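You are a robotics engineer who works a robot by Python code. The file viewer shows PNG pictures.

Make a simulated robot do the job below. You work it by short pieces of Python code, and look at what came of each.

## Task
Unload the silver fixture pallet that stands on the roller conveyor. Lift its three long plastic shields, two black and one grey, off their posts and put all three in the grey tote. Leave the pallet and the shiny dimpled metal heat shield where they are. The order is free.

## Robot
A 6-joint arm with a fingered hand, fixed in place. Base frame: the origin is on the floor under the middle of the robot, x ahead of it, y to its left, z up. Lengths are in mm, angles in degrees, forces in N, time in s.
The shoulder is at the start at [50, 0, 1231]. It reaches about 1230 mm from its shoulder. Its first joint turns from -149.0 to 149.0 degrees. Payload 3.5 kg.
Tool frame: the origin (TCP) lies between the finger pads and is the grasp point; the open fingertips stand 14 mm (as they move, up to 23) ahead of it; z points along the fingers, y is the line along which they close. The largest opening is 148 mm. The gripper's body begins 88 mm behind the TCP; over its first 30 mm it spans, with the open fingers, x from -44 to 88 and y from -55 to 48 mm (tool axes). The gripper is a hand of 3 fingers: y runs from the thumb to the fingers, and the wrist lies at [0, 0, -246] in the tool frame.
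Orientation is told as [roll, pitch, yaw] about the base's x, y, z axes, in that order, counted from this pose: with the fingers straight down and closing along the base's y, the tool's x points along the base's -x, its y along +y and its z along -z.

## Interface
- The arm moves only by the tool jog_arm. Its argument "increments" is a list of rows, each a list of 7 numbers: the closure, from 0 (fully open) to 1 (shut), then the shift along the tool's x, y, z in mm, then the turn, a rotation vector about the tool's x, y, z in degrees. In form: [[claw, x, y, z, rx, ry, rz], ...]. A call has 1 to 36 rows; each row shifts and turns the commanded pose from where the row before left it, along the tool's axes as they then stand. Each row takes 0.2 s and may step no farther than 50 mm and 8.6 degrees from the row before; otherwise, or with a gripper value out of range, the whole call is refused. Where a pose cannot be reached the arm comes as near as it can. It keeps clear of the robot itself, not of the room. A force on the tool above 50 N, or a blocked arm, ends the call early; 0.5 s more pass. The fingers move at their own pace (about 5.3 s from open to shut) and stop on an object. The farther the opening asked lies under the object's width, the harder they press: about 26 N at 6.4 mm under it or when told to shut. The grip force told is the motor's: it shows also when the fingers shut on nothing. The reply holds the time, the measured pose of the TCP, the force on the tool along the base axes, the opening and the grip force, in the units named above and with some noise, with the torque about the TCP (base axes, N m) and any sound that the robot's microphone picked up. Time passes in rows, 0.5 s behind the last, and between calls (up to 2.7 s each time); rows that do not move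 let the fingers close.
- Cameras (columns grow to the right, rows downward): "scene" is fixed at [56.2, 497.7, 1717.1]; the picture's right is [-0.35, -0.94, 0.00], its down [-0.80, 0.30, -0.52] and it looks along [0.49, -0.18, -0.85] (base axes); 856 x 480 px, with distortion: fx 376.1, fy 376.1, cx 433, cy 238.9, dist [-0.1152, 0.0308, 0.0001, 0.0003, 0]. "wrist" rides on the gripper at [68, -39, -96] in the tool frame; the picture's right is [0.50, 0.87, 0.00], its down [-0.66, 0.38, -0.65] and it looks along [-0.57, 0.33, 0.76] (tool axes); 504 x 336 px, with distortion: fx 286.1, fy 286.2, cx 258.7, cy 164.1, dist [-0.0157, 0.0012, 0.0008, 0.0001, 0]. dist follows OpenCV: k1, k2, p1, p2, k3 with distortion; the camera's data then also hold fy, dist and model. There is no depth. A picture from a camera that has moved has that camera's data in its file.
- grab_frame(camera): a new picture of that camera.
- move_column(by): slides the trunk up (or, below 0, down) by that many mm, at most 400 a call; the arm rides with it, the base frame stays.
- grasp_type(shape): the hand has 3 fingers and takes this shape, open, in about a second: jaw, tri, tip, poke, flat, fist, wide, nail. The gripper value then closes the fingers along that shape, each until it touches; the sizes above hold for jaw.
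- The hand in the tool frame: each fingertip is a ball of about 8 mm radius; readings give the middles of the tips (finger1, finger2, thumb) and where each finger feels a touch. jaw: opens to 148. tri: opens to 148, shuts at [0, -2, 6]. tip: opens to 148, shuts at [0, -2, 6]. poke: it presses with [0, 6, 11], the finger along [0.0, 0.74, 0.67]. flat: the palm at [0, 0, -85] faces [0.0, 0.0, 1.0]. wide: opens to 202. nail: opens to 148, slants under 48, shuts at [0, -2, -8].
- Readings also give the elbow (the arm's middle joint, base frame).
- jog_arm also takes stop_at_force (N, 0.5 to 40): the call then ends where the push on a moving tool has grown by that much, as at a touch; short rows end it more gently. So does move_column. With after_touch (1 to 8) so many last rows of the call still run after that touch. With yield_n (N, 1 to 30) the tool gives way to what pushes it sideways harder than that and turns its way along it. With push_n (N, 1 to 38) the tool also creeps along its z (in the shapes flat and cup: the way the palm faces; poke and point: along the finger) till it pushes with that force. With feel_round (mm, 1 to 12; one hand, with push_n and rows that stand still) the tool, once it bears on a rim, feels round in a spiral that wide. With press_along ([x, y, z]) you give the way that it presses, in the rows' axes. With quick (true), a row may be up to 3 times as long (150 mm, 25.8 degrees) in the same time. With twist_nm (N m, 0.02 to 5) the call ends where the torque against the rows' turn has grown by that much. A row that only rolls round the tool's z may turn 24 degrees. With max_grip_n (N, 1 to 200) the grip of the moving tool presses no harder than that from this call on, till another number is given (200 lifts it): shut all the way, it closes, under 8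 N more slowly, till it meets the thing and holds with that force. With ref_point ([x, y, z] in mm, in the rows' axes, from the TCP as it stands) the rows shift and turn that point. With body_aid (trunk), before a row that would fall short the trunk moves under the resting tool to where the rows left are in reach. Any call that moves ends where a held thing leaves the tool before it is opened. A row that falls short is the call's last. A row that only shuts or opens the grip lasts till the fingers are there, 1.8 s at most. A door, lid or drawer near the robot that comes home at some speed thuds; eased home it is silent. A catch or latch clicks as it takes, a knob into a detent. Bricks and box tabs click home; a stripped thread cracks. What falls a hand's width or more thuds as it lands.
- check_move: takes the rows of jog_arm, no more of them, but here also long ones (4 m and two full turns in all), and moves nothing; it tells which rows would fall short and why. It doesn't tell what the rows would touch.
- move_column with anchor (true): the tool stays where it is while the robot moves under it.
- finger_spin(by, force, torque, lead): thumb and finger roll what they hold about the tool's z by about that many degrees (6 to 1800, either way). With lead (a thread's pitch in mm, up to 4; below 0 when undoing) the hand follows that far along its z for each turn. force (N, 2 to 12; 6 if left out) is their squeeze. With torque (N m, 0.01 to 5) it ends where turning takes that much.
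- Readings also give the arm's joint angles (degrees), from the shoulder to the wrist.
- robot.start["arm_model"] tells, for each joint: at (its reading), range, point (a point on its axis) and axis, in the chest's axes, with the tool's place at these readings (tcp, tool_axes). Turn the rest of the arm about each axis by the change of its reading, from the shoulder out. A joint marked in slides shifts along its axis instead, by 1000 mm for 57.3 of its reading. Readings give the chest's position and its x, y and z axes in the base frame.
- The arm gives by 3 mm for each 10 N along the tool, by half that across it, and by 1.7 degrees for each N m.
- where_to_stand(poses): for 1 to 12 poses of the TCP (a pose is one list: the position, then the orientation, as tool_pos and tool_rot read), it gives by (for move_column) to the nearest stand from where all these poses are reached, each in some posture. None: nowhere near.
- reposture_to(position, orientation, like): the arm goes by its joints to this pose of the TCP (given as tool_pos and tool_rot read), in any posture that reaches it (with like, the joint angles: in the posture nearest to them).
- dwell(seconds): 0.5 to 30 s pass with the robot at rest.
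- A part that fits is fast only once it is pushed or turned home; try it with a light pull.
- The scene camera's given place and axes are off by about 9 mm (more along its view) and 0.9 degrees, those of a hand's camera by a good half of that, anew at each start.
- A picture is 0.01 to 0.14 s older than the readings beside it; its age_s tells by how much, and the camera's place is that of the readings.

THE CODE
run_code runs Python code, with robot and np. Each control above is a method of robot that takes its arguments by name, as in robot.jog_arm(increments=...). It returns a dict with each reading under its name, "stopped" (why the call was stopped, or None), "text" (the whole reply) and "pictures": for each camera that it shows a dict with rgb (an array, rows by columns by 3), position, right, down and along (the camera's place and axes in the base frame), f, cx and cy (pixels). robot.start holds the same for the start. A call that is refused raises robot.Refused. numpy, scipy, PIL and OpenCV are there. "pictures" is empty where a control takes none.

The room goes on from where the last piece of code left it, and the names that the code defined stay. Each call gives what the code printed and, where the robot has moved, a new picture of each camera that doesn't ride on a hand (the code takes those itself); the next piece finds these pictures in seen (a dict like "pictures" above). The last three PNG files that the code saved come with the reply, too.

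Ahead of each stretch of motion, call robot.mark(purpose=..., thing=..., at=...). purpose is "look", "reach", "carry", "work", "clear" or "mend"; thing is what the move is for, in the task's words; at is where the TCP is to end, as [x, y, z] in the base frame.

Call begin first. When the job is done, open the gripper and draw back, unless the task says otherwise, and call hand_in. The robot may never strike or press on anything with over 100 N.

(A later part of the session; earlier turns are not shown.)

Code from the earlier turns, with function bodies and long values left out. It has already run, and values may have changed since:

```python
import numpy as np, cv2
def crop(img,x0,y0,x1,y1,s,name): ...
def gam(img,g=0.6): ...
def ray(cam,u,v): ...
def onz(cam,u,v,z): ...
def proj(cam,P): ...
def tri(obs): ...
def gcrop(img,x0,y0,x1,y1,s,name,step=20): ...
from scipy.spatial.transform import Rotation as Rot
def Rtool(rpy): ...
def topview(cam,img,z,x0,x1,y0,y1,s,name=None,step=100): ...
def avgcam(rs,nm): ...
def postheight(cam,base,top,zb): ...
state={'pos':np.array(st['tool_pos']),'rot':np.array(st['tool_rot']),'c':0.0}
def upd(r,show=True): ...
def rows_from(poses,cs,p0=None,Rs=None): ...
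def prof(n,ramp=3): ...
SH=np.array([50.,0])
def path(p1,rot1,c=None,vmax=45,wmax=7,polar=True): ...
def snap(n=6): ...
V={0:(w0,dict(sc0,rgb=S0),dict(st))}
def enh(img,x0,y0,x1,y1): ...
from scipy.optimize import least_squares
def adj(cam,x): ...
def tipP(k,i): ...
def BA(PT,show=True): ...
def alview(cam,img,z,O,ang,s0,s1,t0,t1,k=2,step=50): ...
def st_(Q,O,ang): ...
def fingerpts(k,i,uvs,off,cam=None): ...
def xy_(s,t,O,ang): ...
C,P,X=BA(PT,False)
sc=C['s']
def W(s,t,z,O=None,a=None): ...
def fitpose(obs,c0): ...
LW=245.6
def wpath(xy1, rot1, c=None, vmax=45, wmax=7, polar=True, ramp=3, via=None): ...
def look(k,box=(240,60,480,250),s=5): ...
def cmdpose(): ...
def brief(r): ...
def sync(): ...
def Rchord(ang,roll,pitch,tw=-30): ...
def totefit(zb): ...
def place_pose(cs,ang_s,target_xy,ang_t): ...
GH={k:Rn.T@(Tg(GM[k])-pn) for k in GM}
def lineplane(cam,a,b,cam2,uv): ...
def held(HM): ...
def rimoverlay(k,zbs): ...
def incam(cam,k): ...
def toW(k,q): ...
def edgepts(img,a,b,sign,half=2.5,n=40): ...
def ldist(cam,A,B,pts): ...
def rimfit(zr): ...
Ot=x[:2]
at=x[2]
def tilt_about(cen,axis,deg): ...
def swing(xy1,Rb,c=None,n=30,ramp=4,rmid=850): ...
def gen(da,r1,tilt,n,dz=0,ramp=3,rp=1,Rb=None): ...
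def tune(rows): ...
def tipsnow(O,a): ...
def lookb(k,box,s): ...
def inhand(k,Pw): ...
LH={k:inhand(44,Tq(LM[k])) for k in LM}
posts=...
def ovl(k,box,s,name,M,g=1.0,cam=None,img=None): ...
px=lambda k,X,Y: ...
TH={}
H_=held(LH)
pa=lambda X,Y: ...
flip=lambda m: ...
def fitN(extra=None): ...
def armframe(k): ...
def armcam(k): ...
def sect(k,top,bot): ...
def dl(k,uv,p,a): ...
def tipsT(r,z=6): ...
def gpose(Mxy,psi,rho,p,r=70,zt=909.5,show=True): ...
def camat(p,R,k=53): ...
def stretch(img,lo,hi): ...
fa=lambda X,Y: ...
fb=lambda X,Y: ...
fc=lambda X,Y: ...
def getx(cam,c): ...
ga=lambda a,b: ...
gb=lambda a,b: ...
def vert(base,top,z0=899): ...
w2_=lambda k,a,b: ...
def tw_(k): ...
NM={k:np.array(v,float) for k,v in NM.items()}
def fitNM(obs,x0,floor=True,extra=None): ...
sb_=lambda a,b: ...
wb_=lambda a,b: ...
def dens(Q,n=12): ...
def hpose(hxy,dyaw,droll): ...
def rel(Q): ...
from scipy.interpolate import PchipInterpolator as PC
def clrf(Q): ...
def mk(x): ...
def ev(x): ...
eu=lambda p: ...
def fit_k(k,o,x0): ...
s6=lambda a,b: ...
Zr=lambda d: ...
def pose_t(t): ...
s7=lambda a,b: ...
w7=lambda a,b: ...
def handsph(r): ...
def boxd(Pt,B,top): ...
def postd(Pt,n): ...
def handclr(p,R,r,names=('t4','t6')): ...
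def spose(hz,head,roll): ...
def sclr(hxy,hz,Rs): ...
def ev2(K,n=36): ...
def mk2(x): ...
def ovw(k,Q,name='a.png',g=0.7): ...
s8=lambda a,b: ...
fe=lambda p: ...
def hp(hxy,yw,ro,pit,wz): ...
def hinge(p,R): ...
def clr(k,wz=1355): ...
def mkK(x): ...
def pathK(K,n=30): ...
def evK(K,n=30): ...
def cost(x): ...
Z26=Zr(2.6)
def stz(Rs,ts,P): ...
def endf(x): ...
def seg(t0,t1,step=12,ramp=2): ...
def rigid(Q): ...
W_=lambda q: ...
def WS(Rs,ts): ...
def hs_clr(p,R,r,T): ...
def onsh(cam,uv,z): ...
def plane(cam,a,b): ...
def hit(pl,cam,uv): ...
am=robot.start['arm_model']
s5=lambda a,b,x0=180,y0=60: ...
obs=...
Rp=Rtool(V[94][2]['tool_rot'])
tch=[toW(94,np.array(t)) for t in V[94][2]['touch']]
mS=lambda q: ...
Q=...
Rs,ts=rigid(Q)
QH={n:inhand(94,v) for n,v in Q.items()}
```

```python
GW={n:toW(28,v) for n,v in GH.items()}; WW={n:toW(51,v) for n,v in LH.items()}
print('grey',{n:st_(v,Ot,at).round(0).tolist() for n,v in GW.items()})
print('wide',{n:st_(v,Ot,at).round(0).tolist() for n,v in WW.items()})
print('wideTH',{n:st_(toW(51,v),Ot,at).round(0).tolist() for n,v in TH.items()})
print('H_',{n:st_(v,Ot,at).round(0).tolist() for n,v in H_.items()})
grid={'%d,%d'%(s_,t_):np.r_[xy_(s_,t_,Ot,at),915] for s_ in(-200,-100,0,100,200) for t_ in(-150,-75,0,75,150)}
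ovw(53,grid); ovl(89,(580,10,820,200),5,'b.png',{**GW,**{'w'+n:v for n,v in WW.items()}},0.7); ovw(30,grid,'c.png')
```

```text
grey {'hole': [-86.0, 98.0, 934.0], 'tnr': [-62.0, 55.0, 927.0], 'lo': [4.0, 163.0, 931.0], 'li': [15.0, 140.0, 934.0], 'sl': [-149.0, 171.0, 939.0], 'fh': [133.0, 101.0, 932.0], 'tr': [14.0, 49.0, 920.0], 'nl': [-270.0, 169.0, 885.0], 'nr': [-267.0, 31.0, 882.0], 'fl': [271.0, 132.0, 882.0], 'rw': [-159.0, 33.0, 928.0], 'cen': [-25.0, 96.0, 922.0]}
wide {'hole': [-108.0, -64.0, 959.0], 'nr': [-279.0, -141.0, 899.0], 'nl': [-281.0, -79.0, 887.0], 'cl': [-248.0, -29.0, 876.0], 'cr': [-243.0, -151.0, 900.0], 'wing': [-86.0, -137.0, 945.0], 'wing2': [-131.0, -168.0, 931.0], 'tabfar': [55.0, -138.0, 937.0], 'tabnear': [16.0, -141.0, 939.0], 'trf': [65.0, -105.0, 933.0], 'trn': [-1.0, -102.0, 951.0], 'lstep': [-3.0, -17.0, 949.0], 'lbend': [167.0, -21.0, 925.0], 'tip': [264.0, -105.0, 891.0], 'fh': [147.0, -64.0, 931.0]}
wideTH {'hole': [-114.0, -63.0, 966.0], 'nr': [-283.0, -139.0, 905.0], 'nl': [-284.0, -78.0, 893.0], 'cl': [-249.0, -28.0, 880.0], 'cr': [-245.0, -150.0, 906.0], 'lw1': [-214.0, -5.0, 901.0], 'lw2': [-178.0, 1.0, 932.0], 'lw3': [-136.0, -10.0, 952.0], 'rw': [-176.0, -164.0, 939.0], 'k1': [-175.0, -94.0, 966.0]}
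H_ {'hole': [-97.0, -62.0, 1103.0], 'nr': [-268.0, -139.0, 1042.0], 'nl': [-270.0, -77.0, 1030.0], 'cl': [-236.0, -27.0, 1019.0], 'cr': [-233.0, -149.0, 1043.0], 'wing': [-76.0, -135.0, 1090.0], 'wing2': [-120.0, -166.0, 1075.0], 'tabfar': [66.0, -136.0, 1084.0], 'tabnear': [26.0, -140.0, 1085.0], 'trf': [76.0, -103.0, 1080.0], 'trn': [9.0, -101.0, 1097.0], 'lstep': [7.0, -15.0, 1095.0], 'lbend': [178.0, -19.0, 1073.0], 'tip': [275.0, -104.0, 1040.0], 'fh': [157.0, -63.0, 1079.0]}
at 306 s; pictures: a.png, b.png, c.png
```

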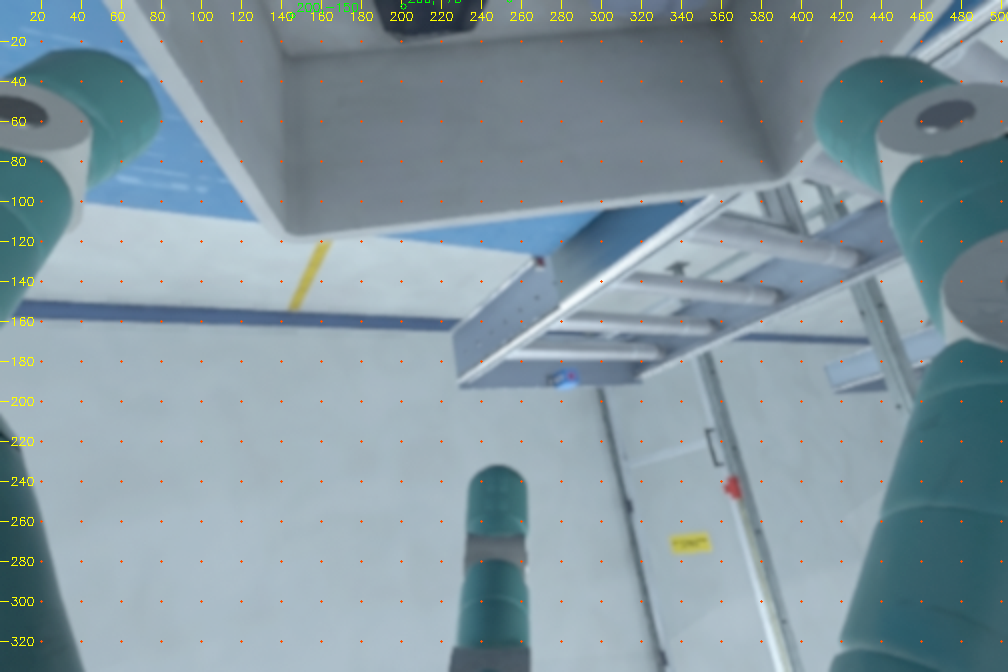

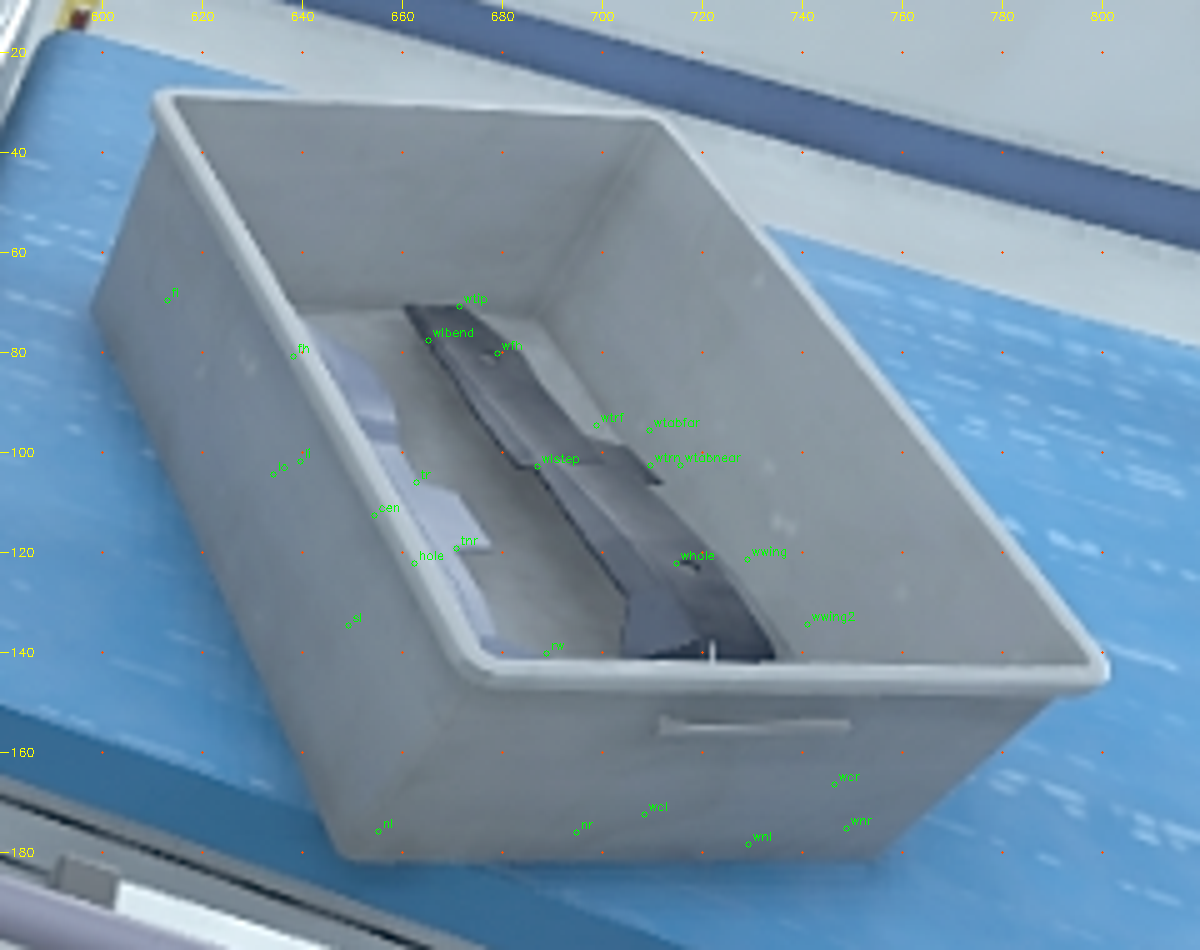

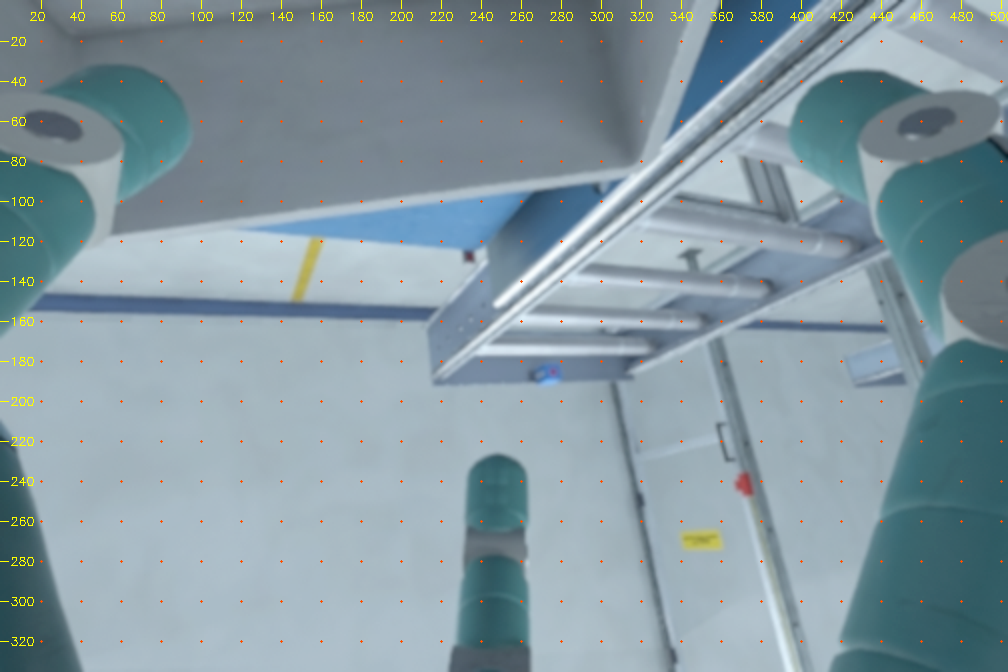

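```python
sync()
def FK(az,rad,j5,j6,j7,wz):
    R=Zr(az)@Rot.from_euler('x',j5,degrees=True).as_matrix()@Rot.from_euler('y',-(j6+90),degrees=True).as_matrix()@Zr(-(j7+90))@np.diag([-1.,1,-1])
    w=np.array([SH[0]+rad*np.cos(np.radians(az)),rad*np.sin(np.radians(az)),wz]); return w+LW*R[:,2],R
def IK(p,R,g):
    w=p-LW*R[:,2]; az=np.degrees(np.arctan2(*(w[:2]-SH)[::-1])); rad=np.linalg.norm(w[:2]-SH)
    j=least_squares(lambda j:Rot.from_matrix(FK(az,rad,*j,w[2])[1].T@R).as_rotvec(degrees=True),g).x; return np.r_[az,rad,j,w[2]]
qa=IK(state['pos'],Rtool(state['rot']),[-20,-61,-141]); print(qa)
Rf=Rchord(at+0.5-0.6-1.0,4,42.5,tw=90); wz=qa[5]
pf=np.r_[xy_(-112,91,Ot,at),0]-Rf@QH['nh']; pf[2]=wz+LW*Rf[2,2]
qb=IK(pf,Rf,[-157,50,-30]); print(pf,qb)
print({n:st_(pf+Rf@v,Ot,at).round(0).tolist() for n,v in QH.items()})
n=36; s=prof(n,4)
def mkpath(rmid,e5=1.0):
    co=np.polyfit([0,.5,1],[qa[1],rmid,qb[1]],2); qs=[]
    uc=-qa[3]/(qb[3]-qa[3]); i=np.searchsorted(s,0.6); sc_=(s[i-1]+s[i])/2
    f=PC([0,sc_,1],[0,uc,1])
    for t in s:
        u=float(f(t)); q=qa+(qb-qa)*u; q[0]=qa[0]+(qb[0]-qa[0])*t; q[1]=np.polyval(co,t); qs.append(q)
    return np.array(qs)
qs=mkpath(620); poses=[FK(*q) for q in qs]; state['plan']=poses
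rows=rows_from(poses,[0.95]*n); A=np.array(rows); print(np.linalg.norm(A[:,1:4],axis=1).round(0),np.linalg.norm(A[:,4:],axis=1).round(1))
SH_=np.array([inhand(94,v) for v in WS(Rs,ts)])
for q,(p,R) in list(zip(qs,poses))[::2]:
    D=p+SH_@R.T; e=Rot.from_matrix(R@Rp.T@Rs@Zr(-2.6)).as_euler('ZYX',degrees=True)
    print(q.round(0),p.round(0),e.round(0),'minz',D[:,2].min().round(),'post',round(min(postd(D,k).min() for k in posts)),'tip',(p+R@QH['tipR']).round(0))
print(robot.check_move(increments=rows)['text'])
```

```text
[  47.47  783.49  -20.21  -60.81 -141.22 1393.85]
[ 736.48 -552.56 1213.21] [ -44.15  732.44 -155.68   53.81  -31.52 1393.85]
{'endR': [-257.0, 131.0, 1316.0], 'cornerR': [-225.0, 132.0, 1313.0], 'bend2R': [-173.0, 127.0, 1252.0], 'bend1R': [-133.0, 127.0, 1236.0], 'rroot': [-13.0, 128.0, 1213.0], 'rtab': [-3.0, 155.0, 1226.0], 'rfar': [76.0, 150.0, 1207.0], 'rfroot': [88.0, 125.0, 1190.0], 'rk': [137.0, 125.0, 1187.0], 'bendR': [204.0, 130.0, 1193.0], 'tipR': [253.0, 126.0, 1228.0], 'tipL': [249.0, 105.0, 1235.0], 'bendLc': [206.0, 58.0, 1192.0], 'lwide': [136.0, 34.0, 1182.0], 'lkink': [87.0, 45.0, 1184.0], 'lstep': [-1.0, 48.0, 1201.0], 'tLrf': [-86.0, 48.0, 1222.0], 'tLf': [-130.0, 13.0, 1236.0], 'tLn': [-165.0, 12.0, 1248.0], 'tLrn': [-174.0, 49.0, 1248.0], 'cornerL': [-224.0, 44.0, 1306.0], 'endL': [-255.0, 44.0, 1309.0], 'nh': [-112.0, 91.0, 1234.0], 'fh': [112.0, 91.0, 1191.0]}
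[11. 22. 33. 43. 53. 52. 51. 49. 48. 46. 44. 42. 41. 39. 37. 35. 33. 31. 30. 29. 28. 28. 28. 29. 30. 32. 35. 38. 41. 45. 48. 52. 44. 34. 23. 12.] [1.  2.1 3.1 4.1 5.  4.9 4.8 4.6 4.5 4.3 4.  3.8 3.5 3.2 2.9 2.6 2.3 1.9 1.6 1.3 1.2 1.2 1.4 1.8 2.2 2.7 3.3 3.9 4.5 5.1 5.7 6.3 5.5 4.4 3.  1.6]
[  47.  780.  -21.  -60. -141. 1394.] [ 721.  606. 1194.] [14. 19.  1.] minz 1143.0 post 67 tip [ 974.  713. 1175.]
[  44.  762.  -24.  -58. -138. 1394.] [ 750.  560. 1203.] [10. 16.  1.] minz 1163.0 post 82 tip [1010.  650. 1200.]
[  39.  732.  -29.  -53. -134. 1394.] [ 794.  477. 1222.] [4. 9. 2.] minz 1198.0 post 90 tip [1061.  537. 1250.]
[  33.  703.  -36.  -48. -129. 1394.] [ 835.  386. 1246.] [-2.  2.  3.] minz 1235.0 post 116 tip [1101.  416. 1310.]
[  27.  678.  -43.  -42. -123. 1394.] [ 865.  298. 1273.] [-7. -5.  5.] minz 1256.0 post 156 tip [1122.  303. 1371.]
[  22.  658.  -50.  -36. -117. 1394.] [ 887.  215. 1301.] [-11. -13.   6.] minz 1263.0 post 171 tip [1129.  202. 1431.]
[  16.  641.  -57.  -29. -111. 1394.] [ 900.  138. 1328.] [-14. -19.   8.] minz 1272.0 post 190 tip [1124.  115. 1486.]
[  10.  630.  -65.  -23. -105. 1394.] [ 908.   67. 1354.] [-16. -25.   8.] minz 1279.0 post 212 tip [1114.   42. 1534.]
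[   5.  622.  -73.  -16.  -98. 1394.] [ 911.    3. 1374.] [-16. -30.   8.] minz 1280.0 post 242 tip [1101.  -18. 1571.]
[  -1.  619.  -81.   -9.  -92. 1394.] [ 911.  -56. 1388.] [-15. -33.   8.] minz 1281.0 post 284 tip [1091.  -69. 1596.]
[  -7.  620.  -90.   -2.  -85. 1394.] [ 908. -112. 1394.] [-12. -35.   6.] minz 1282.0 post 333 tip [1085. -114. 1605.]
[ -13.  625.  -99.    6.  -78. 1394.] [ 904. -167. 1390.] [ -9. -34.   4.] minz 1283.0 post 388 tip [1084. -159. 1598.]
[ -18.  635. -108.   14.  -70. 1394.] [ 897. -224. 1376.] [ -7. -31.   2.] minz 1283.0 post 446 tip [1089. -206. 1572.]
[ -24.  649. -118.   22.  -62. 1394.] [ 884. -284. 1351.] [ -5. -25.   1.] minz 1283.0 post 508 tip [1095. -263. 1526.]
[ -30.  668. -128.   31.  -54. 1394.] [ 861. -352. 1316.] [ -6. -17.   2.] minz 1271.0 post 572 tip [1095. -335. 1459.]
[ -36.  690. -139.   40.  -45. 1394.] [ 825. -428. 1275.] [-9. -6.  3.] minz 1257.0 post 636 tip [1081. -427. 1375.]
[ -41.  714. -149.   48.  -37. 1394.] [ 777. -501. 1237.] [-14.   5.   3.] minz 1220.0 post 698 tip [1046. -527. 1288.]
[ -44.  729. -155.   53.  -32. 1394.] [ 744. -544. 1217.] [-17.  11.   4.] minz 1187.0 post 735 tip [1015. -588. 1238.]
every row is in reach
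fingertips at the last pose, as now bent (base frame): [[721.0, -577.0, 1202.0], [738.0, -531.0, 1210.0], [749.0, -558.0, 1220.0]]
at 306 s; pictures: scene
```

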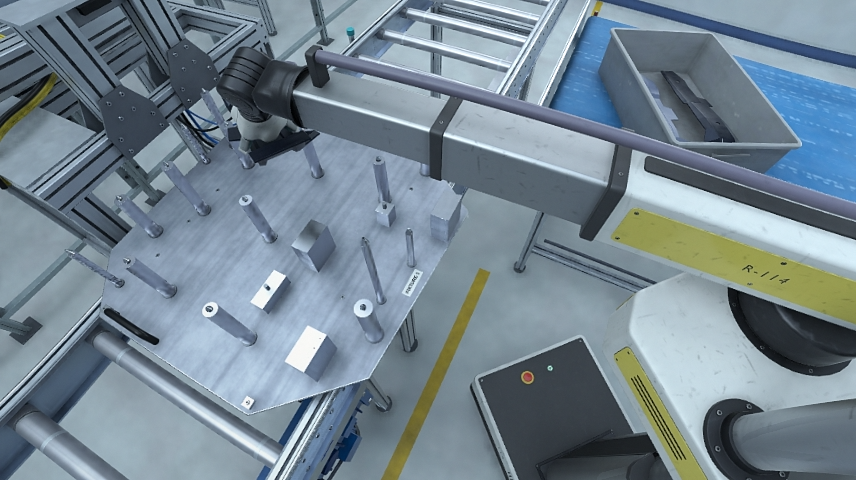

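```python
def mkpath(rmid,ramp,frac=0.25,tc=0.55):
    s=prof(n,ramp); co=np.polyfit([0,.5,1],[qa[1],rmid,qb[1]],2); qs=[]
    uc=-qa[3]/(qb[3]-qa[3]); i=np.searchsorted(s,tc); sc_=s[i-1]+(s[i]-s[i-1])*frac
    f=PC([0,sc_,1],[0,uc,1])
    for t in s:
        u=float(f(t)); q=qa+(qb-qa)*u; q[0]=qa[0]+(qb[0]-qa[0])*t; q[1]=np.polyval(co,t); qs.append(q)
    return np.array(qs)
for rmid,ramp in[(620,8),(620,10),(640,10),(640,12)]:
    qs=mkpath(rmid,ramp); poses=[FK(*q) for q in qs]; A=np.array(rows_from(poses,[0.95]*n)); print(rmid,ramp,np.linalg.norm(A[:,1:4],axis=1).round(0),np.linalg.norm(A[:,4:],axis=1).max().round(1),np.abs(np.diff(qs,axis=0)).max(0).round(1))
qs=mkpath(620,10); poses=[FK(*q) for q in qs]; state['plan']=poses; print(qs[16:23].round(1))
rows=tune(rows_from(poses,[0.95]*n))
rng=np.random.default_rng(0); okc=0
for k in range(20):
    rr=[list(x) for x in rows]; rr[0][4:]=list(np.array(rr[0][4:])+rng.normal(0,.15,3)); rr[0][1:4]=list(np.array(rr[0][1:4])+rng.normal(0,.3,3))
    t=robot.check_move(increments=rr)['text']; okc+=t.startswith('every')
    if not t.startswith('every'): print(t[:160])
print(okc)
```

```text
620 8 [ 7. 15. 22. 29. 36. 42. 48. 52. 56. 54. 51. 48. 45. 42. 39. 36. 34. 33. 32. 32. 33. 34. 36. 39. 41. 45. 48. 51. 48. 44. 39. 34. 28. 21. 14.  7.] 5.7 [ 3.3 15.2  5.   4.3  4.1  0. ]
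620 10 [ 7. 13. 19. 26. 32. 37. 42. 47. 51. 54. 57. 53. 50. 46. 43. 40. 37. 36. 34. 34. 35. 37. 39. 43. 46. 50. 49. 47. 43. 40. 35. 30. 25. 19. 13.  6.] 5.5 [ 3.5 14.3  5.4  4.6  4.4  0. ]
640 10 [ 7. 13. 19. 26. 31. 37. 42. 47. 51. 55. 57. 54. 50. 47. 44. 41. 39. 37. 36. 36. 36. 38. 40. 43. 47. 50. 49. 47. 44. 40. 35. 30. 24. 19. 13.  6.] 5.5 [ 3.5 12.5  5.4  4.6  4.4  0. ]
640 12 [ 6. 12. 18. 23. 29. 34. 39. 44. 48. 51. 54. 56. 57. 53. 49. 45. 42. 40. 39. 38. 39. 42. 45. 48. 48. 48. 46. 44. 41. 37. 32. 28. 23. 17. 12.  6.] 5.2 [ 3.8 12.   5.9  5.   4.8  0. ]
[[   5.2  622.8  -80.4   -9.9  -92.5 1393.8]
 [   1.7  620.   -85.6   -5.5  -88.3 1393.8]
 [  -1.9  618.9  -90.8   -1.1  -84.1 1393.8]
 [  -5.4  619.3  -96.     3.3  -79.8 1393.8]
 [  -8.9  621.5 -101.3    7.8  -75.6 1393.8]
 [ -12.4  625.2 -106.6   12.3  -71.3 1393.8]
 [ -16.   630.6 -111.9   16.8  -67.  1393.8]]
......#####
...########
..#########
###########
###########
##########.
#########..
#######....
######..... -0.3487935499820196 0.0
would fall short: row 20 (row 20: the arm can't take that pose from this posture; short by 29.0 mm and 1.0 degrees; another posture of the arm reaches the last 
would fall short: row 22, 26, 28, 30, 31, 32, 33, 34, 35, 36 (row 22: the arm can't take that pose from this posture; short by 36.0 mm and 3.0 degrees; no clear
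would fall short: row 20, 21 (row 20: the arm can't take that pose from this posture; short by 28.0 mm and 1.0 degrees; another posture of the arm reaches the l
would fall short: row 20, 21, 22, 23, 24, 25, 26, 27, 28, 29, 30, 31, 32, 33, 34, 35, 36 (row 20: the arm can't take that pose from this posture; short by 31.0 
would fall short: row 20 (row 20: the arm can't take that pose from this posture; short by 28.0 mm and 1.0 degrees; another posture of the arm reaches the last 
would fall short: row 20, 21, 22, 23, 24, 25, 26, 27, 28, 29, 30, 31, 32, 33, 34, 35, 36 (row 20: the arm can't take that pose from this posture; short by 28.0 
would fall short: row 20, 21, 22, 23, 26, 27, 28, 30, 31, 32, 33, 34, 35, 36 (row 20: the arm can't take that pose from this posture; short by 33.0 mm and 1.0 d
would fall short: row 21, 22, 23, 26, 27, 28, 30, 31, 32, 33, 34, 35, 36 (row 21: the arm can't take that pose from this posture; short by 12.0 mm and 1.0 degre
would fall short: row 20, 21, 22, 23, 24, 25, 26, 27, 28, 29, 30, 31, 32, 33, 34, 35, 36 (row 20: the arm can't take that pose from this posture; short by 29.0 
would fall short: row 21, 22, 23, 26, 27, 28, 30, 31, 32, 33, 34, 35, 36 (row 21: the arm can't take that pose from this posture; short by 12.0 mm and 1.0 degre
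would fall short: row 29, 30, 31, 32, 33, 34, 35, 36 (row 29: the arm can't take that pose from this posture; short by 46.0 mm and 4.0 degrees; no clear posture
9
at 306 s; pictures: scene
```

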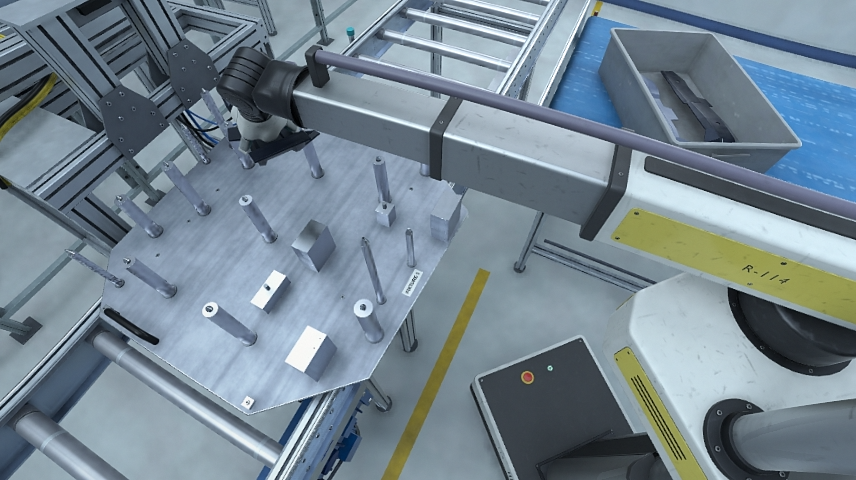

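```python
def mkpath2(rmid,ramp,tc,w=0.85):
    co=np.polyfit([0,.5,1],[qa[1],rmid,qb[1]],2); uc=-qa[3]/(qb[3]-qa[3]); f=PC([0,tc,1],[0,uc,1])
    def qf(t):
        q=qa+(qb-qa)*float(f(t)); q[0]=qa[0]+(qb[0]-qa[0])*t; q[1]=np.polyval(co,t); return q
    tt=np.linspace(0,1,200); P=np.array([FK(*qf(t))[0] for t in tt]); l=np.r_[0,np.cumsum(np.linalg.norm(np.diff(P,axis=0),axis=1))]; m=w*l/l[-1]+(1-w)*tt
    return np.array([qf(t) for t in np.interp(prof(n,ramp),m,tt)])
for tc in(0.52,0.53,0.54,0.55,0.56):
    qs=mkpath2(630,6,tc); i=np.searchsorted(qs[:,3],0); A=np.array(rows_from([FK(*q) for q in qs],[0.95]*n)); print(tc,qs[i-1:i+1,3].round(1),np.linalg.norm(A[:,1:4],axis=1).max().round(1),np.linalg.norm(A[:,4:],axis=1).max().round(1),np.abs(np.diff(qs,axis=0)).max(0).round(1))
best=min(np.arange(.51,.57,.002),key=lambda tc:(lambda qs:abs((lambda i:-qs[i-1,3]/(qs[i,3]-qs[i-1,3]))(np.searchsorted(qs[:,3],0))-0.3))(mkpath2(630,6,tc)))
qs=mkpath2(630,6,best); poses=[FK(*q) for q in qs]; state['plan']=poses; print(best,qs[16:22].round(1))
rows=tune(rows_from(poses,[0.95]*n)); A=np.array(rows); print(np.linalg.norm(A[:,1:4],axis=1).round(0))
print(min(min(postd(p+SH_@R.T,k).min() for k in posts) for p,R in poses))
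print(robot.check_move(increments=rows)['text'])
```

```text
0.52 [-4.6  0.6] 45.7 5.0 [ 4.1 12.4  6.1  5.2  5.   0. ]
0.53 [-0.9  4.3] 45.7 4.9 [ 4.1 12.4  6.1  5.2  5.   0. ]
0.54 [-2.4  2.8] 45.7 4.9 [ 4.2 12.5  6.2  5.2  5.   0. ]
0.55 [-3.9  1.4] 45.6 4.9 [ 4.2 12.5  6.2  5.2  5.   0. ]
0.56 [-0.2  5.1] 45.6 5.0 [ 4.2 12.5  6.2  5.3  5.   0. ]
0.534 [[   7.8  635.8  -78.3  -11.6  -94.1 1393.8]
 [   3.9  631.5  -84.2   -6.6  -89.4 1393.8]
 [  -0.3  629.1  -90.3   -1.5  -84.4 1393.8]
 [  -4.4  628.9  -96.5    3.7  -79.4 1393.8]
 [  -8.5  630.6 -102.5    8.8  -74.6 1393.8]
 [ -12.4  634.2 -108.3   13.7  -69.9 1393.8]]
........###
......#####
....#######
...########
##########.
#########..
########...
######.....
#####...... 0.6512064500179804 -1.5
[ 7. 13. 20. 26. 33. 39. 46. 45. 45. 45. 45. 44. 44. 44. 43. 43. 42. 42. 41. 41. 41. 42. 43. 43. 44. 44. 44. 45. 45. 45. 39. 33. 26. 20. 13.  7.]
68.4841824029071
every row is in reach
fingertips at the last pose, as now bent (base frame): [[720.0, -576.0, 1201.0], [738.0, -531.0, 1209.0], [749.0, -558.0, 1219.0]]
at 306 s; pictures: scene
```

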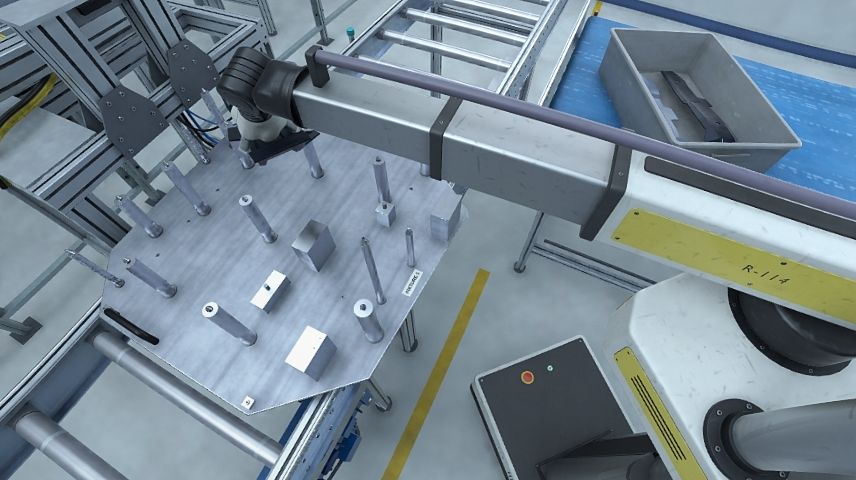

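```python
look(95,box=(180,60,380,260),s=5)
ovw(95,Q)
tp={str(i):p+R@QH['tipR'] for i,(p,R) in enumerate(poses)}
cnt={}
for k in V:
    if k in C:
        c=C[k]; m=[int(i) for i,v in tp.items() if (v-c['position'])@c['along']>50 and 0<proj(c,v)[0][0]<504 and 0<proj(c,v)[0][1]<336]
        if len(m)>4: cnt[k]=(min(m),max(m),len(m))
print(cnt)
ks=sorted(cnt,key=lambda k:-cnt[k][2])[:2]
for k,nm in zip(ks,('b.png','c.png')): ovw(k,tp,nm)
```

```text
{23: (0, 5, 6), 24: (30, 35, 6), 30: (29, 35, 7), 47: (30, 35, 6), 53: (30, 35, 6), 66: (0, 5, 6), 70: (0, 6, 7), 71: (0, 7, 8)}
at 306 s; pictures: a.png, b.png, c.png
```

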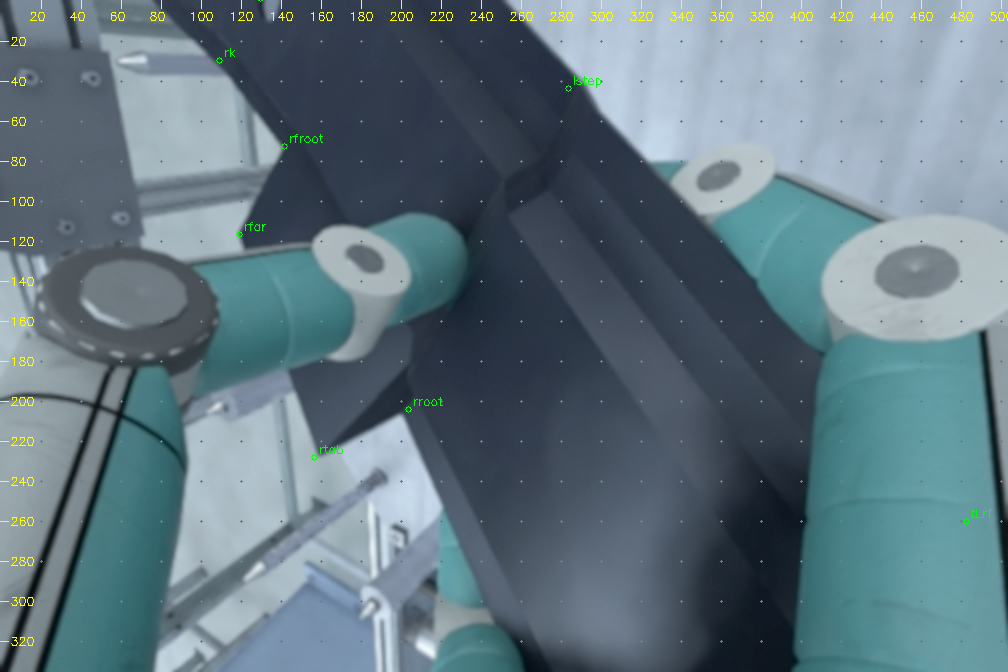

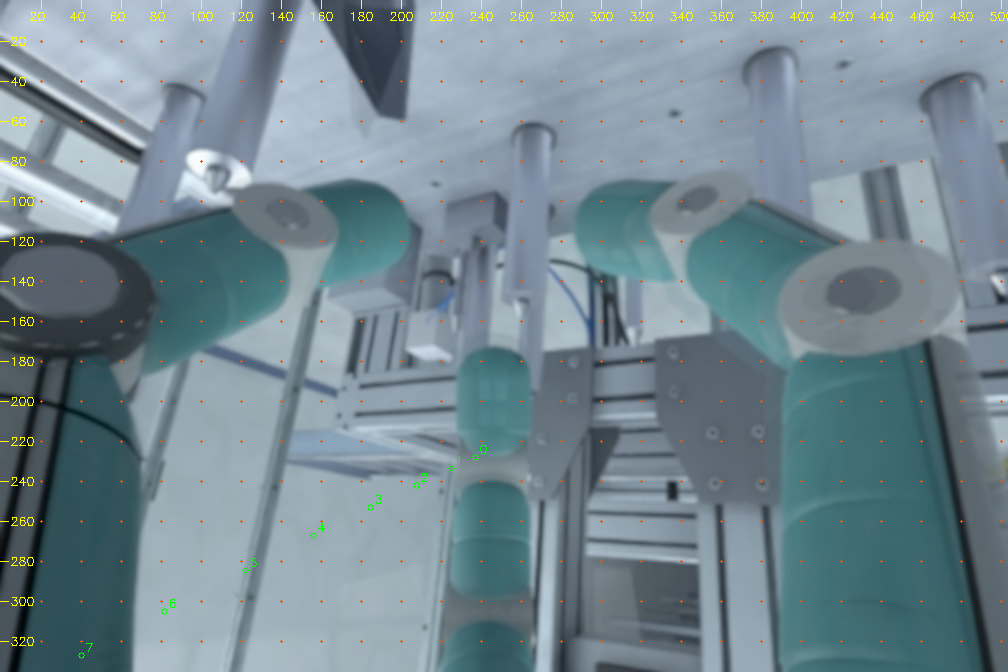

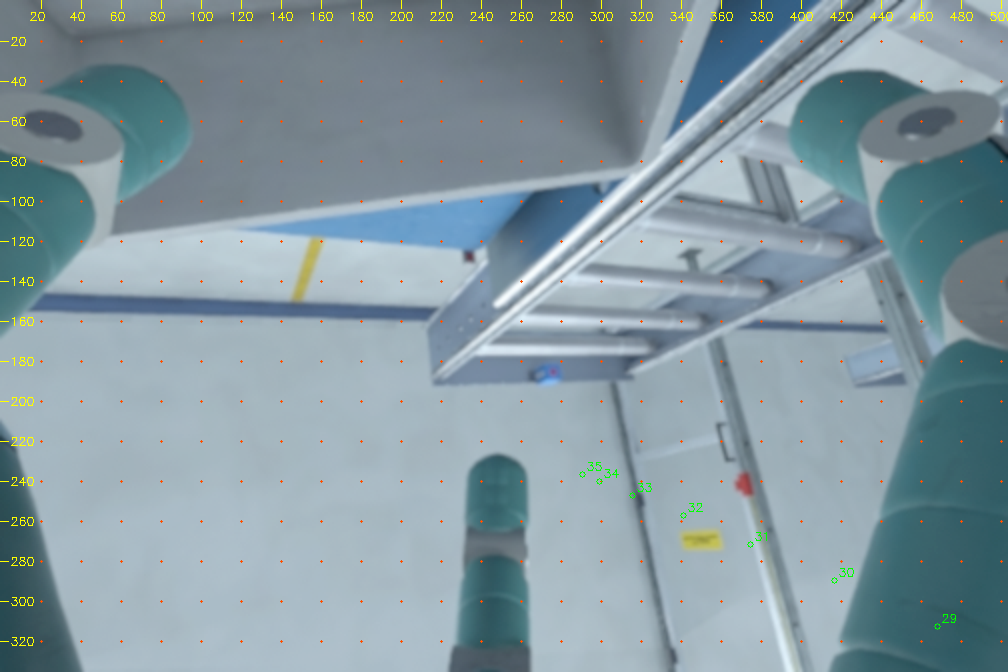

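```python
robot.mark(purpose="carry",thing="narrow black plastic shield",at=[float(pf[0]),float(pf[1]),965])
r=brief(robot.jog_arm(increments=rows))
look(96,box=(560,0,820,200),s=4); tw_(96)
Q={n_:toW(96,v) for n_,v in QH.items()}
ovl(96,(560,0,820,200),4,'b.png',Q,0.7); ovw(96,Q)
```

```text
{'time_s': 310.3, 'tool_pos': [924.7, -16.1, 1392.8], 'tool_rot': [-89.9, -5.0, 88.2], 'wrist_force': [0.4, 0.7, -2.0], 'mean force': None, 'ft_torque': [-0.01, -0.03, 0.01], 'opening': 38.5, 'gripper_force': 15.4, 'fingertips': [[28.7, 11.5, 2.2], [-20.2, 7.3, -0.4], [0.0, -14.6, 2.4]], 'touch': [[43.1, 28.9, -49.0], [-38.8, 26.9, -49.9], [0.4, -9.3, 4.5]], 'stopped': None}
   joint angles: [0.9, 0.0, 5.4, 5.5, -86.7, -0.9, -88.2]
   out of reach, approached as far as the arm can: row 20 (row 20: the arm can't take that pose from this posture; short by 35.0 mm and 1.0 degrees)
   trunk travel left (down, up): [-909.0, 61.0]
tips [[926.0, -43.7, 1378.8], [924.9, 4.7, 1387.3], [927.1, -17.4, 1407.3]] touch [[874.4, -55.0, 1360.3], [876.1, 26.4, 1369.5], [929.2, -17.4, 1402.0]]
at 310 s; pictures: scene, b.png, a.png
```

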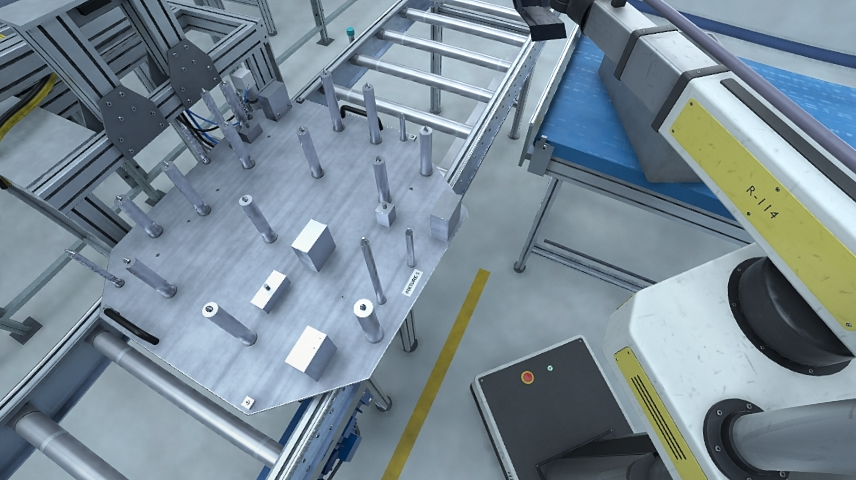

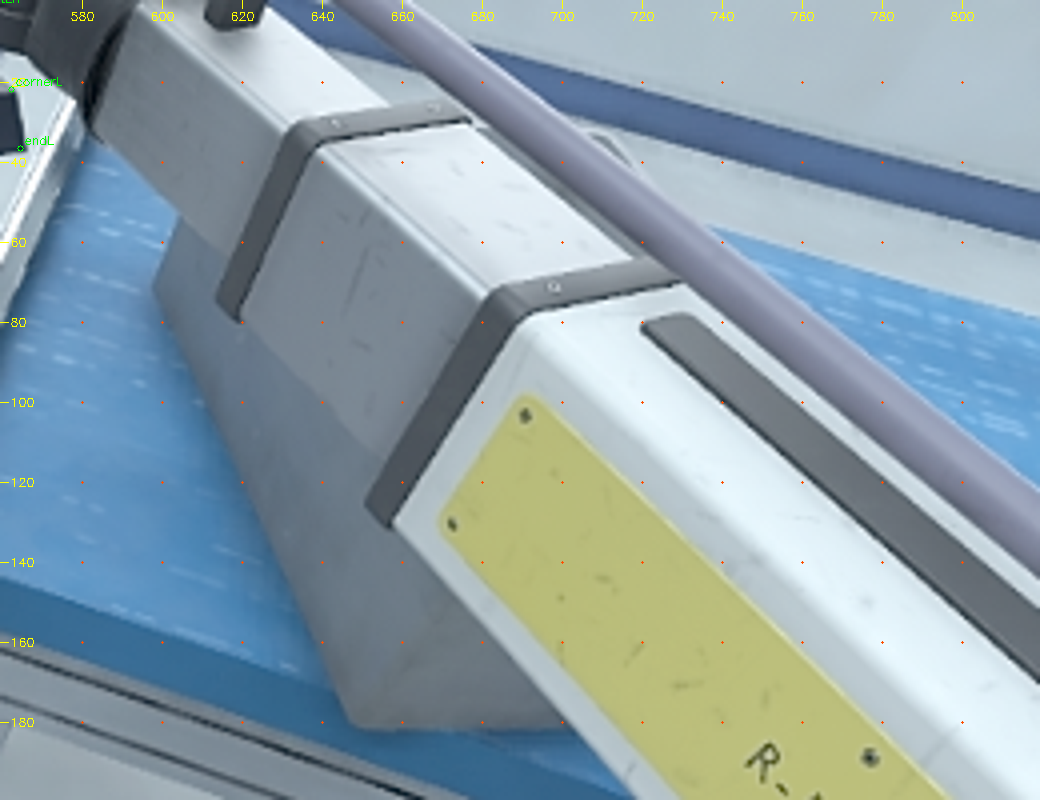

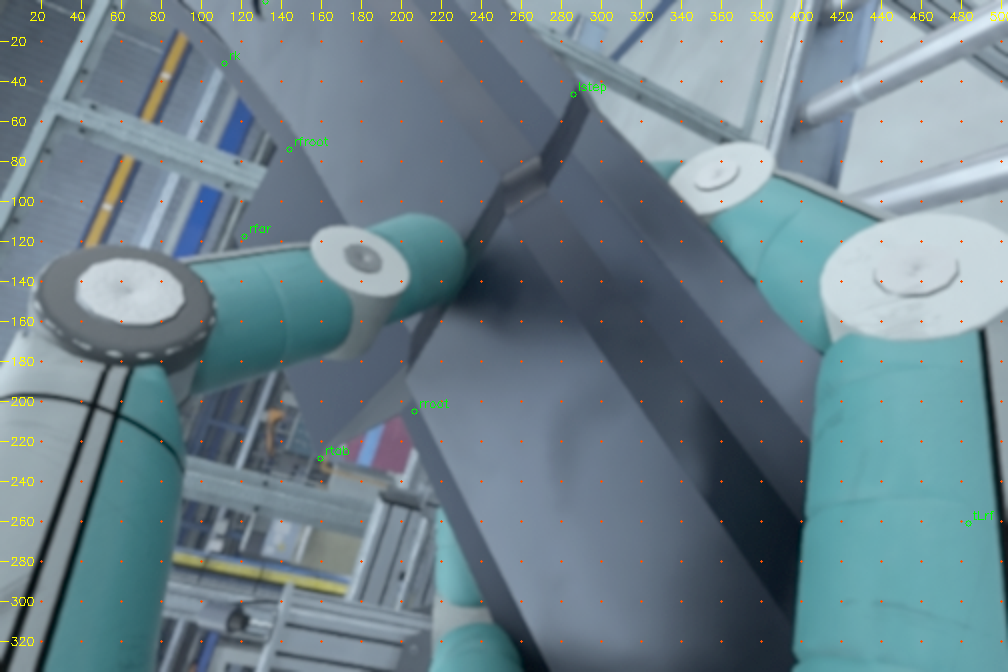

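```python
sync(); print(state['pos'],state['rot'])
qc=IK(state['pos'],Rtool(state['rot']),[-86.7,-.9,-88.2]); print(qc)
qc[2:5]=[-86.7,-.9,qc[2]+qc[4]+86.7]
n=20; s=prof(n,4); qs=np.array([qc+(qb-qc)*t for t in s]); qs[:,5]=qc[5]
poses=[FK(*q) for q in qs]; state['plan']=poses
rows=tune(rows_from(poses,[0.95]*n)); A=np.array(rows); print(np.linalg.norm(A[:,1:4],axis=1).round(0),np.linalg.norm(A[:,4:],axis=1).round(1))
print(robot.check_move(increments=rows)['text'])
```

```text
[ 922.35  -16.93 1394.65] [-89.79  -5.07  88.39]
[  -0.92  626.93  -72.95   -0.7  -101.98 1395.53]
...........
...........
...........
...........
...........
########...
#######....
######.....
####....... -1.0296235823388997 -1.5
[ 6. 11. 17. 22. 29. 30. 32. 33. 35. 37. 39. 42. 44. 46. 48. 49. 41. 31. 21. 11.] [0.3 0.4 0.6 0.9 1.4 1.7 2.  2.4 2.8 3.2 3.6 3.9 4.3 4.7 5.1 5.4 4.6 3.6 2.4 1.2]
every row is in reach
fingertips at the last pose, as now bent (base frame): [[721.0, -577.0, 1201.0], [738.0, -531.0, 1209.0], [748.0, -558.0, 1220.0]]
at 310 s; pictures: scene
```

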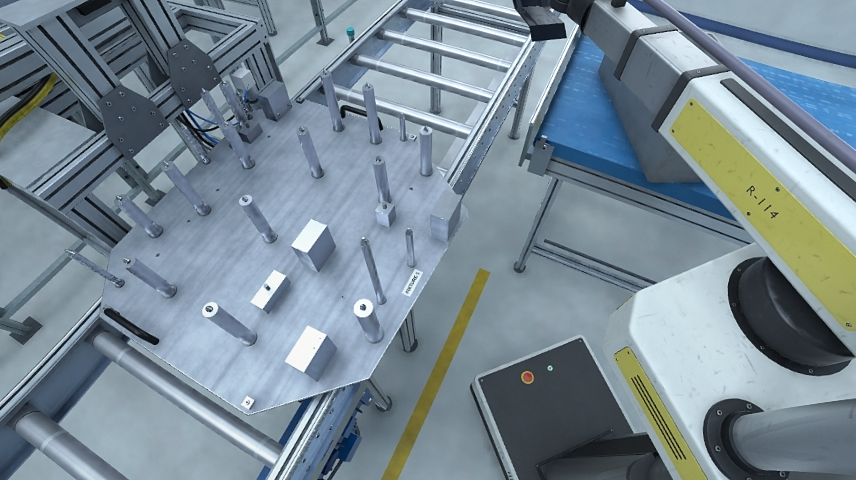

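```python
tt=np.linspace(0,1,200); qf=lambda t:np.r_[(qc+(qb-qc)*t)[:5],qc[5]+1.2]
P=np.array([FK(*qf(t))[0] for t in tt]); l=np.r_[0,np.cumsum(np.linalg.norm(np.diff(P,axis=0),axis=1))]
qs=np.array([qf(t) for t in np.interp(prof(n,5),l/l[-1],tt)]); poses=[FK(*q) for q in qs]; state['plan']=poses
rows=tune(rows_from(poses,[0.95]*n)); A=np.array(rows); print(np.linalg.norm(A[:,1:4],axis=1).round(0))
r=brief(robot.jog_arm(increments=rows))
look(97,box=(560,0,820,200),s=4); tw_(97)
Q={n_:toW(97,v) for n_,v in QH.items()}
ovl(97,(560,0,820,200),4,'b.png',Q,0.7); ovw(97,Q)
```

```text
...........
##########.
...........
#########..
#######....
######.....
#####......
####.......
###........ -1.5296235823388997 -1.5
[ 8. 14. 21. 28. 35. 41. 41. 41. 41. 41. 41. 41. 41. 41. 41. 35. 28. 21. 14.  7.]
{'time_s': 315.0, 'tool_pos': [734.6, -552.5, 1214.8], 'tool_rot': [-42.6, -3.8, 70.6], 'wrist_force': [-0.3, 0.5, -2.0], 'mean force': None, 'ft_torque': [-0.03, -0.03, -0.02], 'opening': 38.5, 'gripper_force': 15.1, 'fingertips': [[27.9, 9.7, 1.3], [-20.2, 7.3, -0.4], [0.0, -14.6, 2.4]], 'touch': [[42.7, 28.5, -49.1], [-39.8, 26.5, -50.0], [-0.3, -8.5, 3.1]], 'stopped': None}
   joint angles: [44.2, 0.0, 8.3, 8.4, -155.9, 53.6, -31.5]
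   trunk travel left (down, up): [-909.0, 61.0]
tips [[719.6, -576.2, 1205.4], [736.1, -531.3, 1211.5], [746.1, -557.1, 1222.9]] touch [[668.9, -575.7, 1228.8], [697.1, -498.5, 1236.3], [742.5, -555.2, 1218.3]]
at 315 s; pictures: scene, b.png, a.png
```

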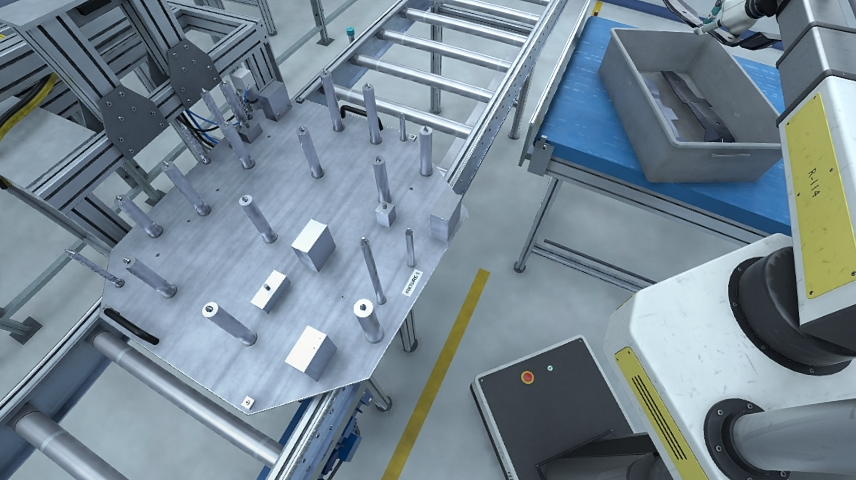

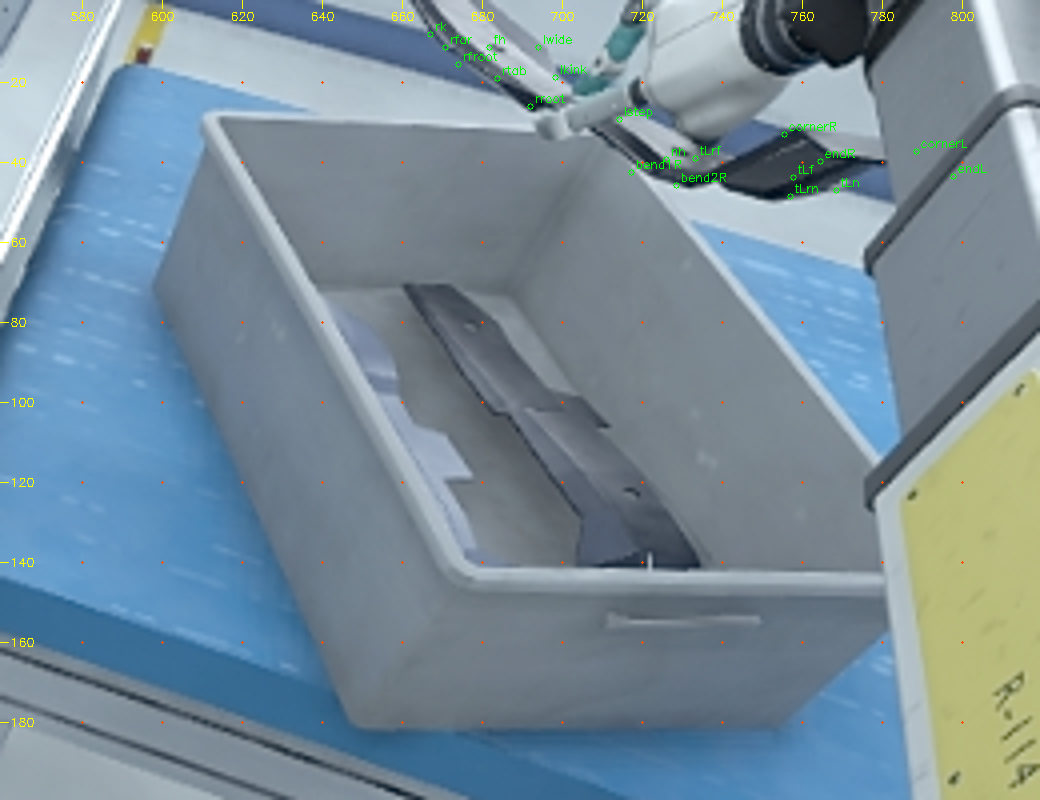

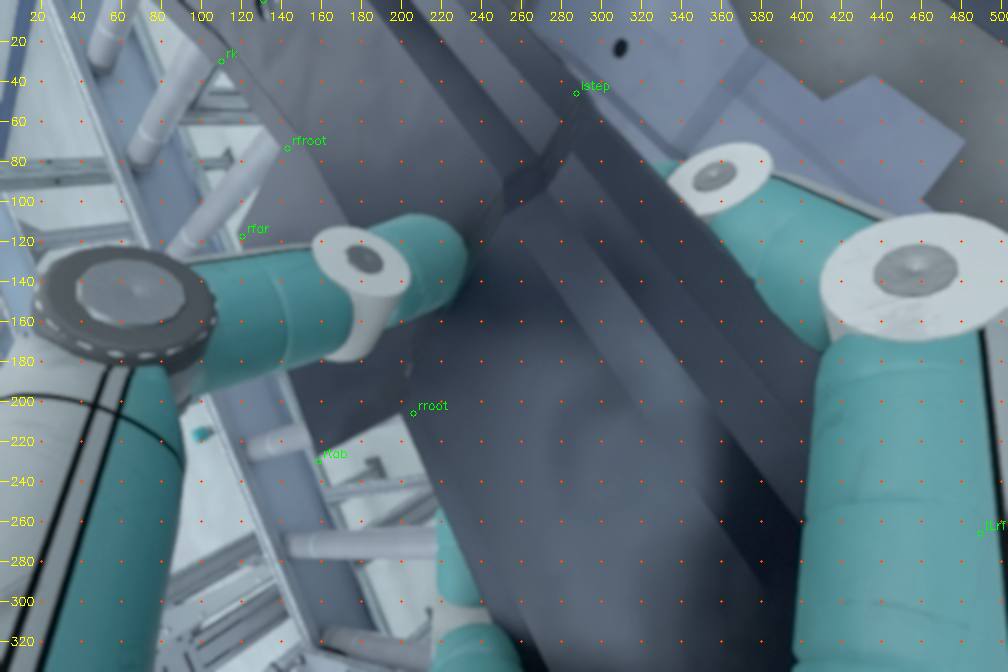

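```python
s4=lambda a,b,x0=560,y0=0:(x0+a/4-.5,y0+b/4-.5)
for nm,a,b in[('tabfar',(872,75),(445,432)),('tabnear',(965,140),(473,477)),('rootnear',(925,200),(447,481)),('rootfar',(822,100),(413,422))]:
    P,e=tri([w2_(97,*a),(sc,*s4(*b))]); print(nm,st_(P,Ot,at).round(0),e)
print('fh',[st_(onz(C[97],*wb_(620,47),z),Ot,at).round(0) for z in(915,930)])
print({n_:st_(v,Ot,at).round(0).tolist() for n_,v in Q.items() if n_ in('endR','endL','tipR','tipL','nh','fh','rtab','lwide')})
r=brief(robot.move_column(by=-170))
look(98,box=(580,0,780,160),s=5); tw_(98)
Q={n_:toW(98,v) for n_,v in QH.items()}
ovl(98,(580,0,780,160),5,'b.png',{k:Q[k] for k in('endR','endL','tipR','tipL','nh','fh','rtab','lwide','bendR')},0.7); ovw(98,Q)
```

```text
tabfar [  4.  26. 922.] [1.3, 1.3]
tabnear [-53.  25. 923.] [1.7, 1.7]
rootnear [-62.  55. 926.] [2.7, 2.7]
rootfar [ 17.  49. 922.] [0.4, 0.4]
fh [array([148.,  95., 915.]), array([140.,  92., 930.])]
{'endR': [-258.0, 132.0, 1317.0], 'rtab': [-4.0, 154.0, 1227.0], 'tipR': [252.0, 125.0, 1230.0], 'tipL': [247.0, 104.0, 1237.0], 'lwide': [134.0, 33.0, 1184.0], 'endL': [-257.0, 45.0, 1310.0], 'nh': [-114.0, 91.0, 1236.0], 'fh': [111.0, 89.0, 1193.0]}
{'time_s': 317.5, 'tool_pos': [736.8, -553.7, 1043.5], 'tool_rot': [-42.7, -3.8, 70.6], 'wrist_force': [0.1, 0.0, -2.7], 'mean force': None, 'ft_torque': [0.0, -0.04, -0.01], 'opening': 38.8, 'gripper_force': 14.9, 'fingertips': [[27.9, 9.7, 1.3], [-20.2, 7.3, -0.4], [0.0, -14.6, 2.4]], 'touch': [[43.5, 29.3, -49.3], [-39.8, 26.9, -50.5], [-0.5, -9.3, 3.0]], 'stopped': None}
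   joint angles: [44.2, 0.0, 8.3, 8.4, -155.8, 53.5, -31.5]
   trunk travel left (down, up): [-739.0, 231.0]
tips [[721.8, -577.4, 1034.1], [738.3, -532.5, 1040.2], [748.3, -558.3, 1051.6]] touch [[670.2, -577.4, 1056.9], [698.6, -499.5, 1065.0], [745.2, -556.4, 1047.6]]
at 317 s; pictures: scene, b.png, a.png
```

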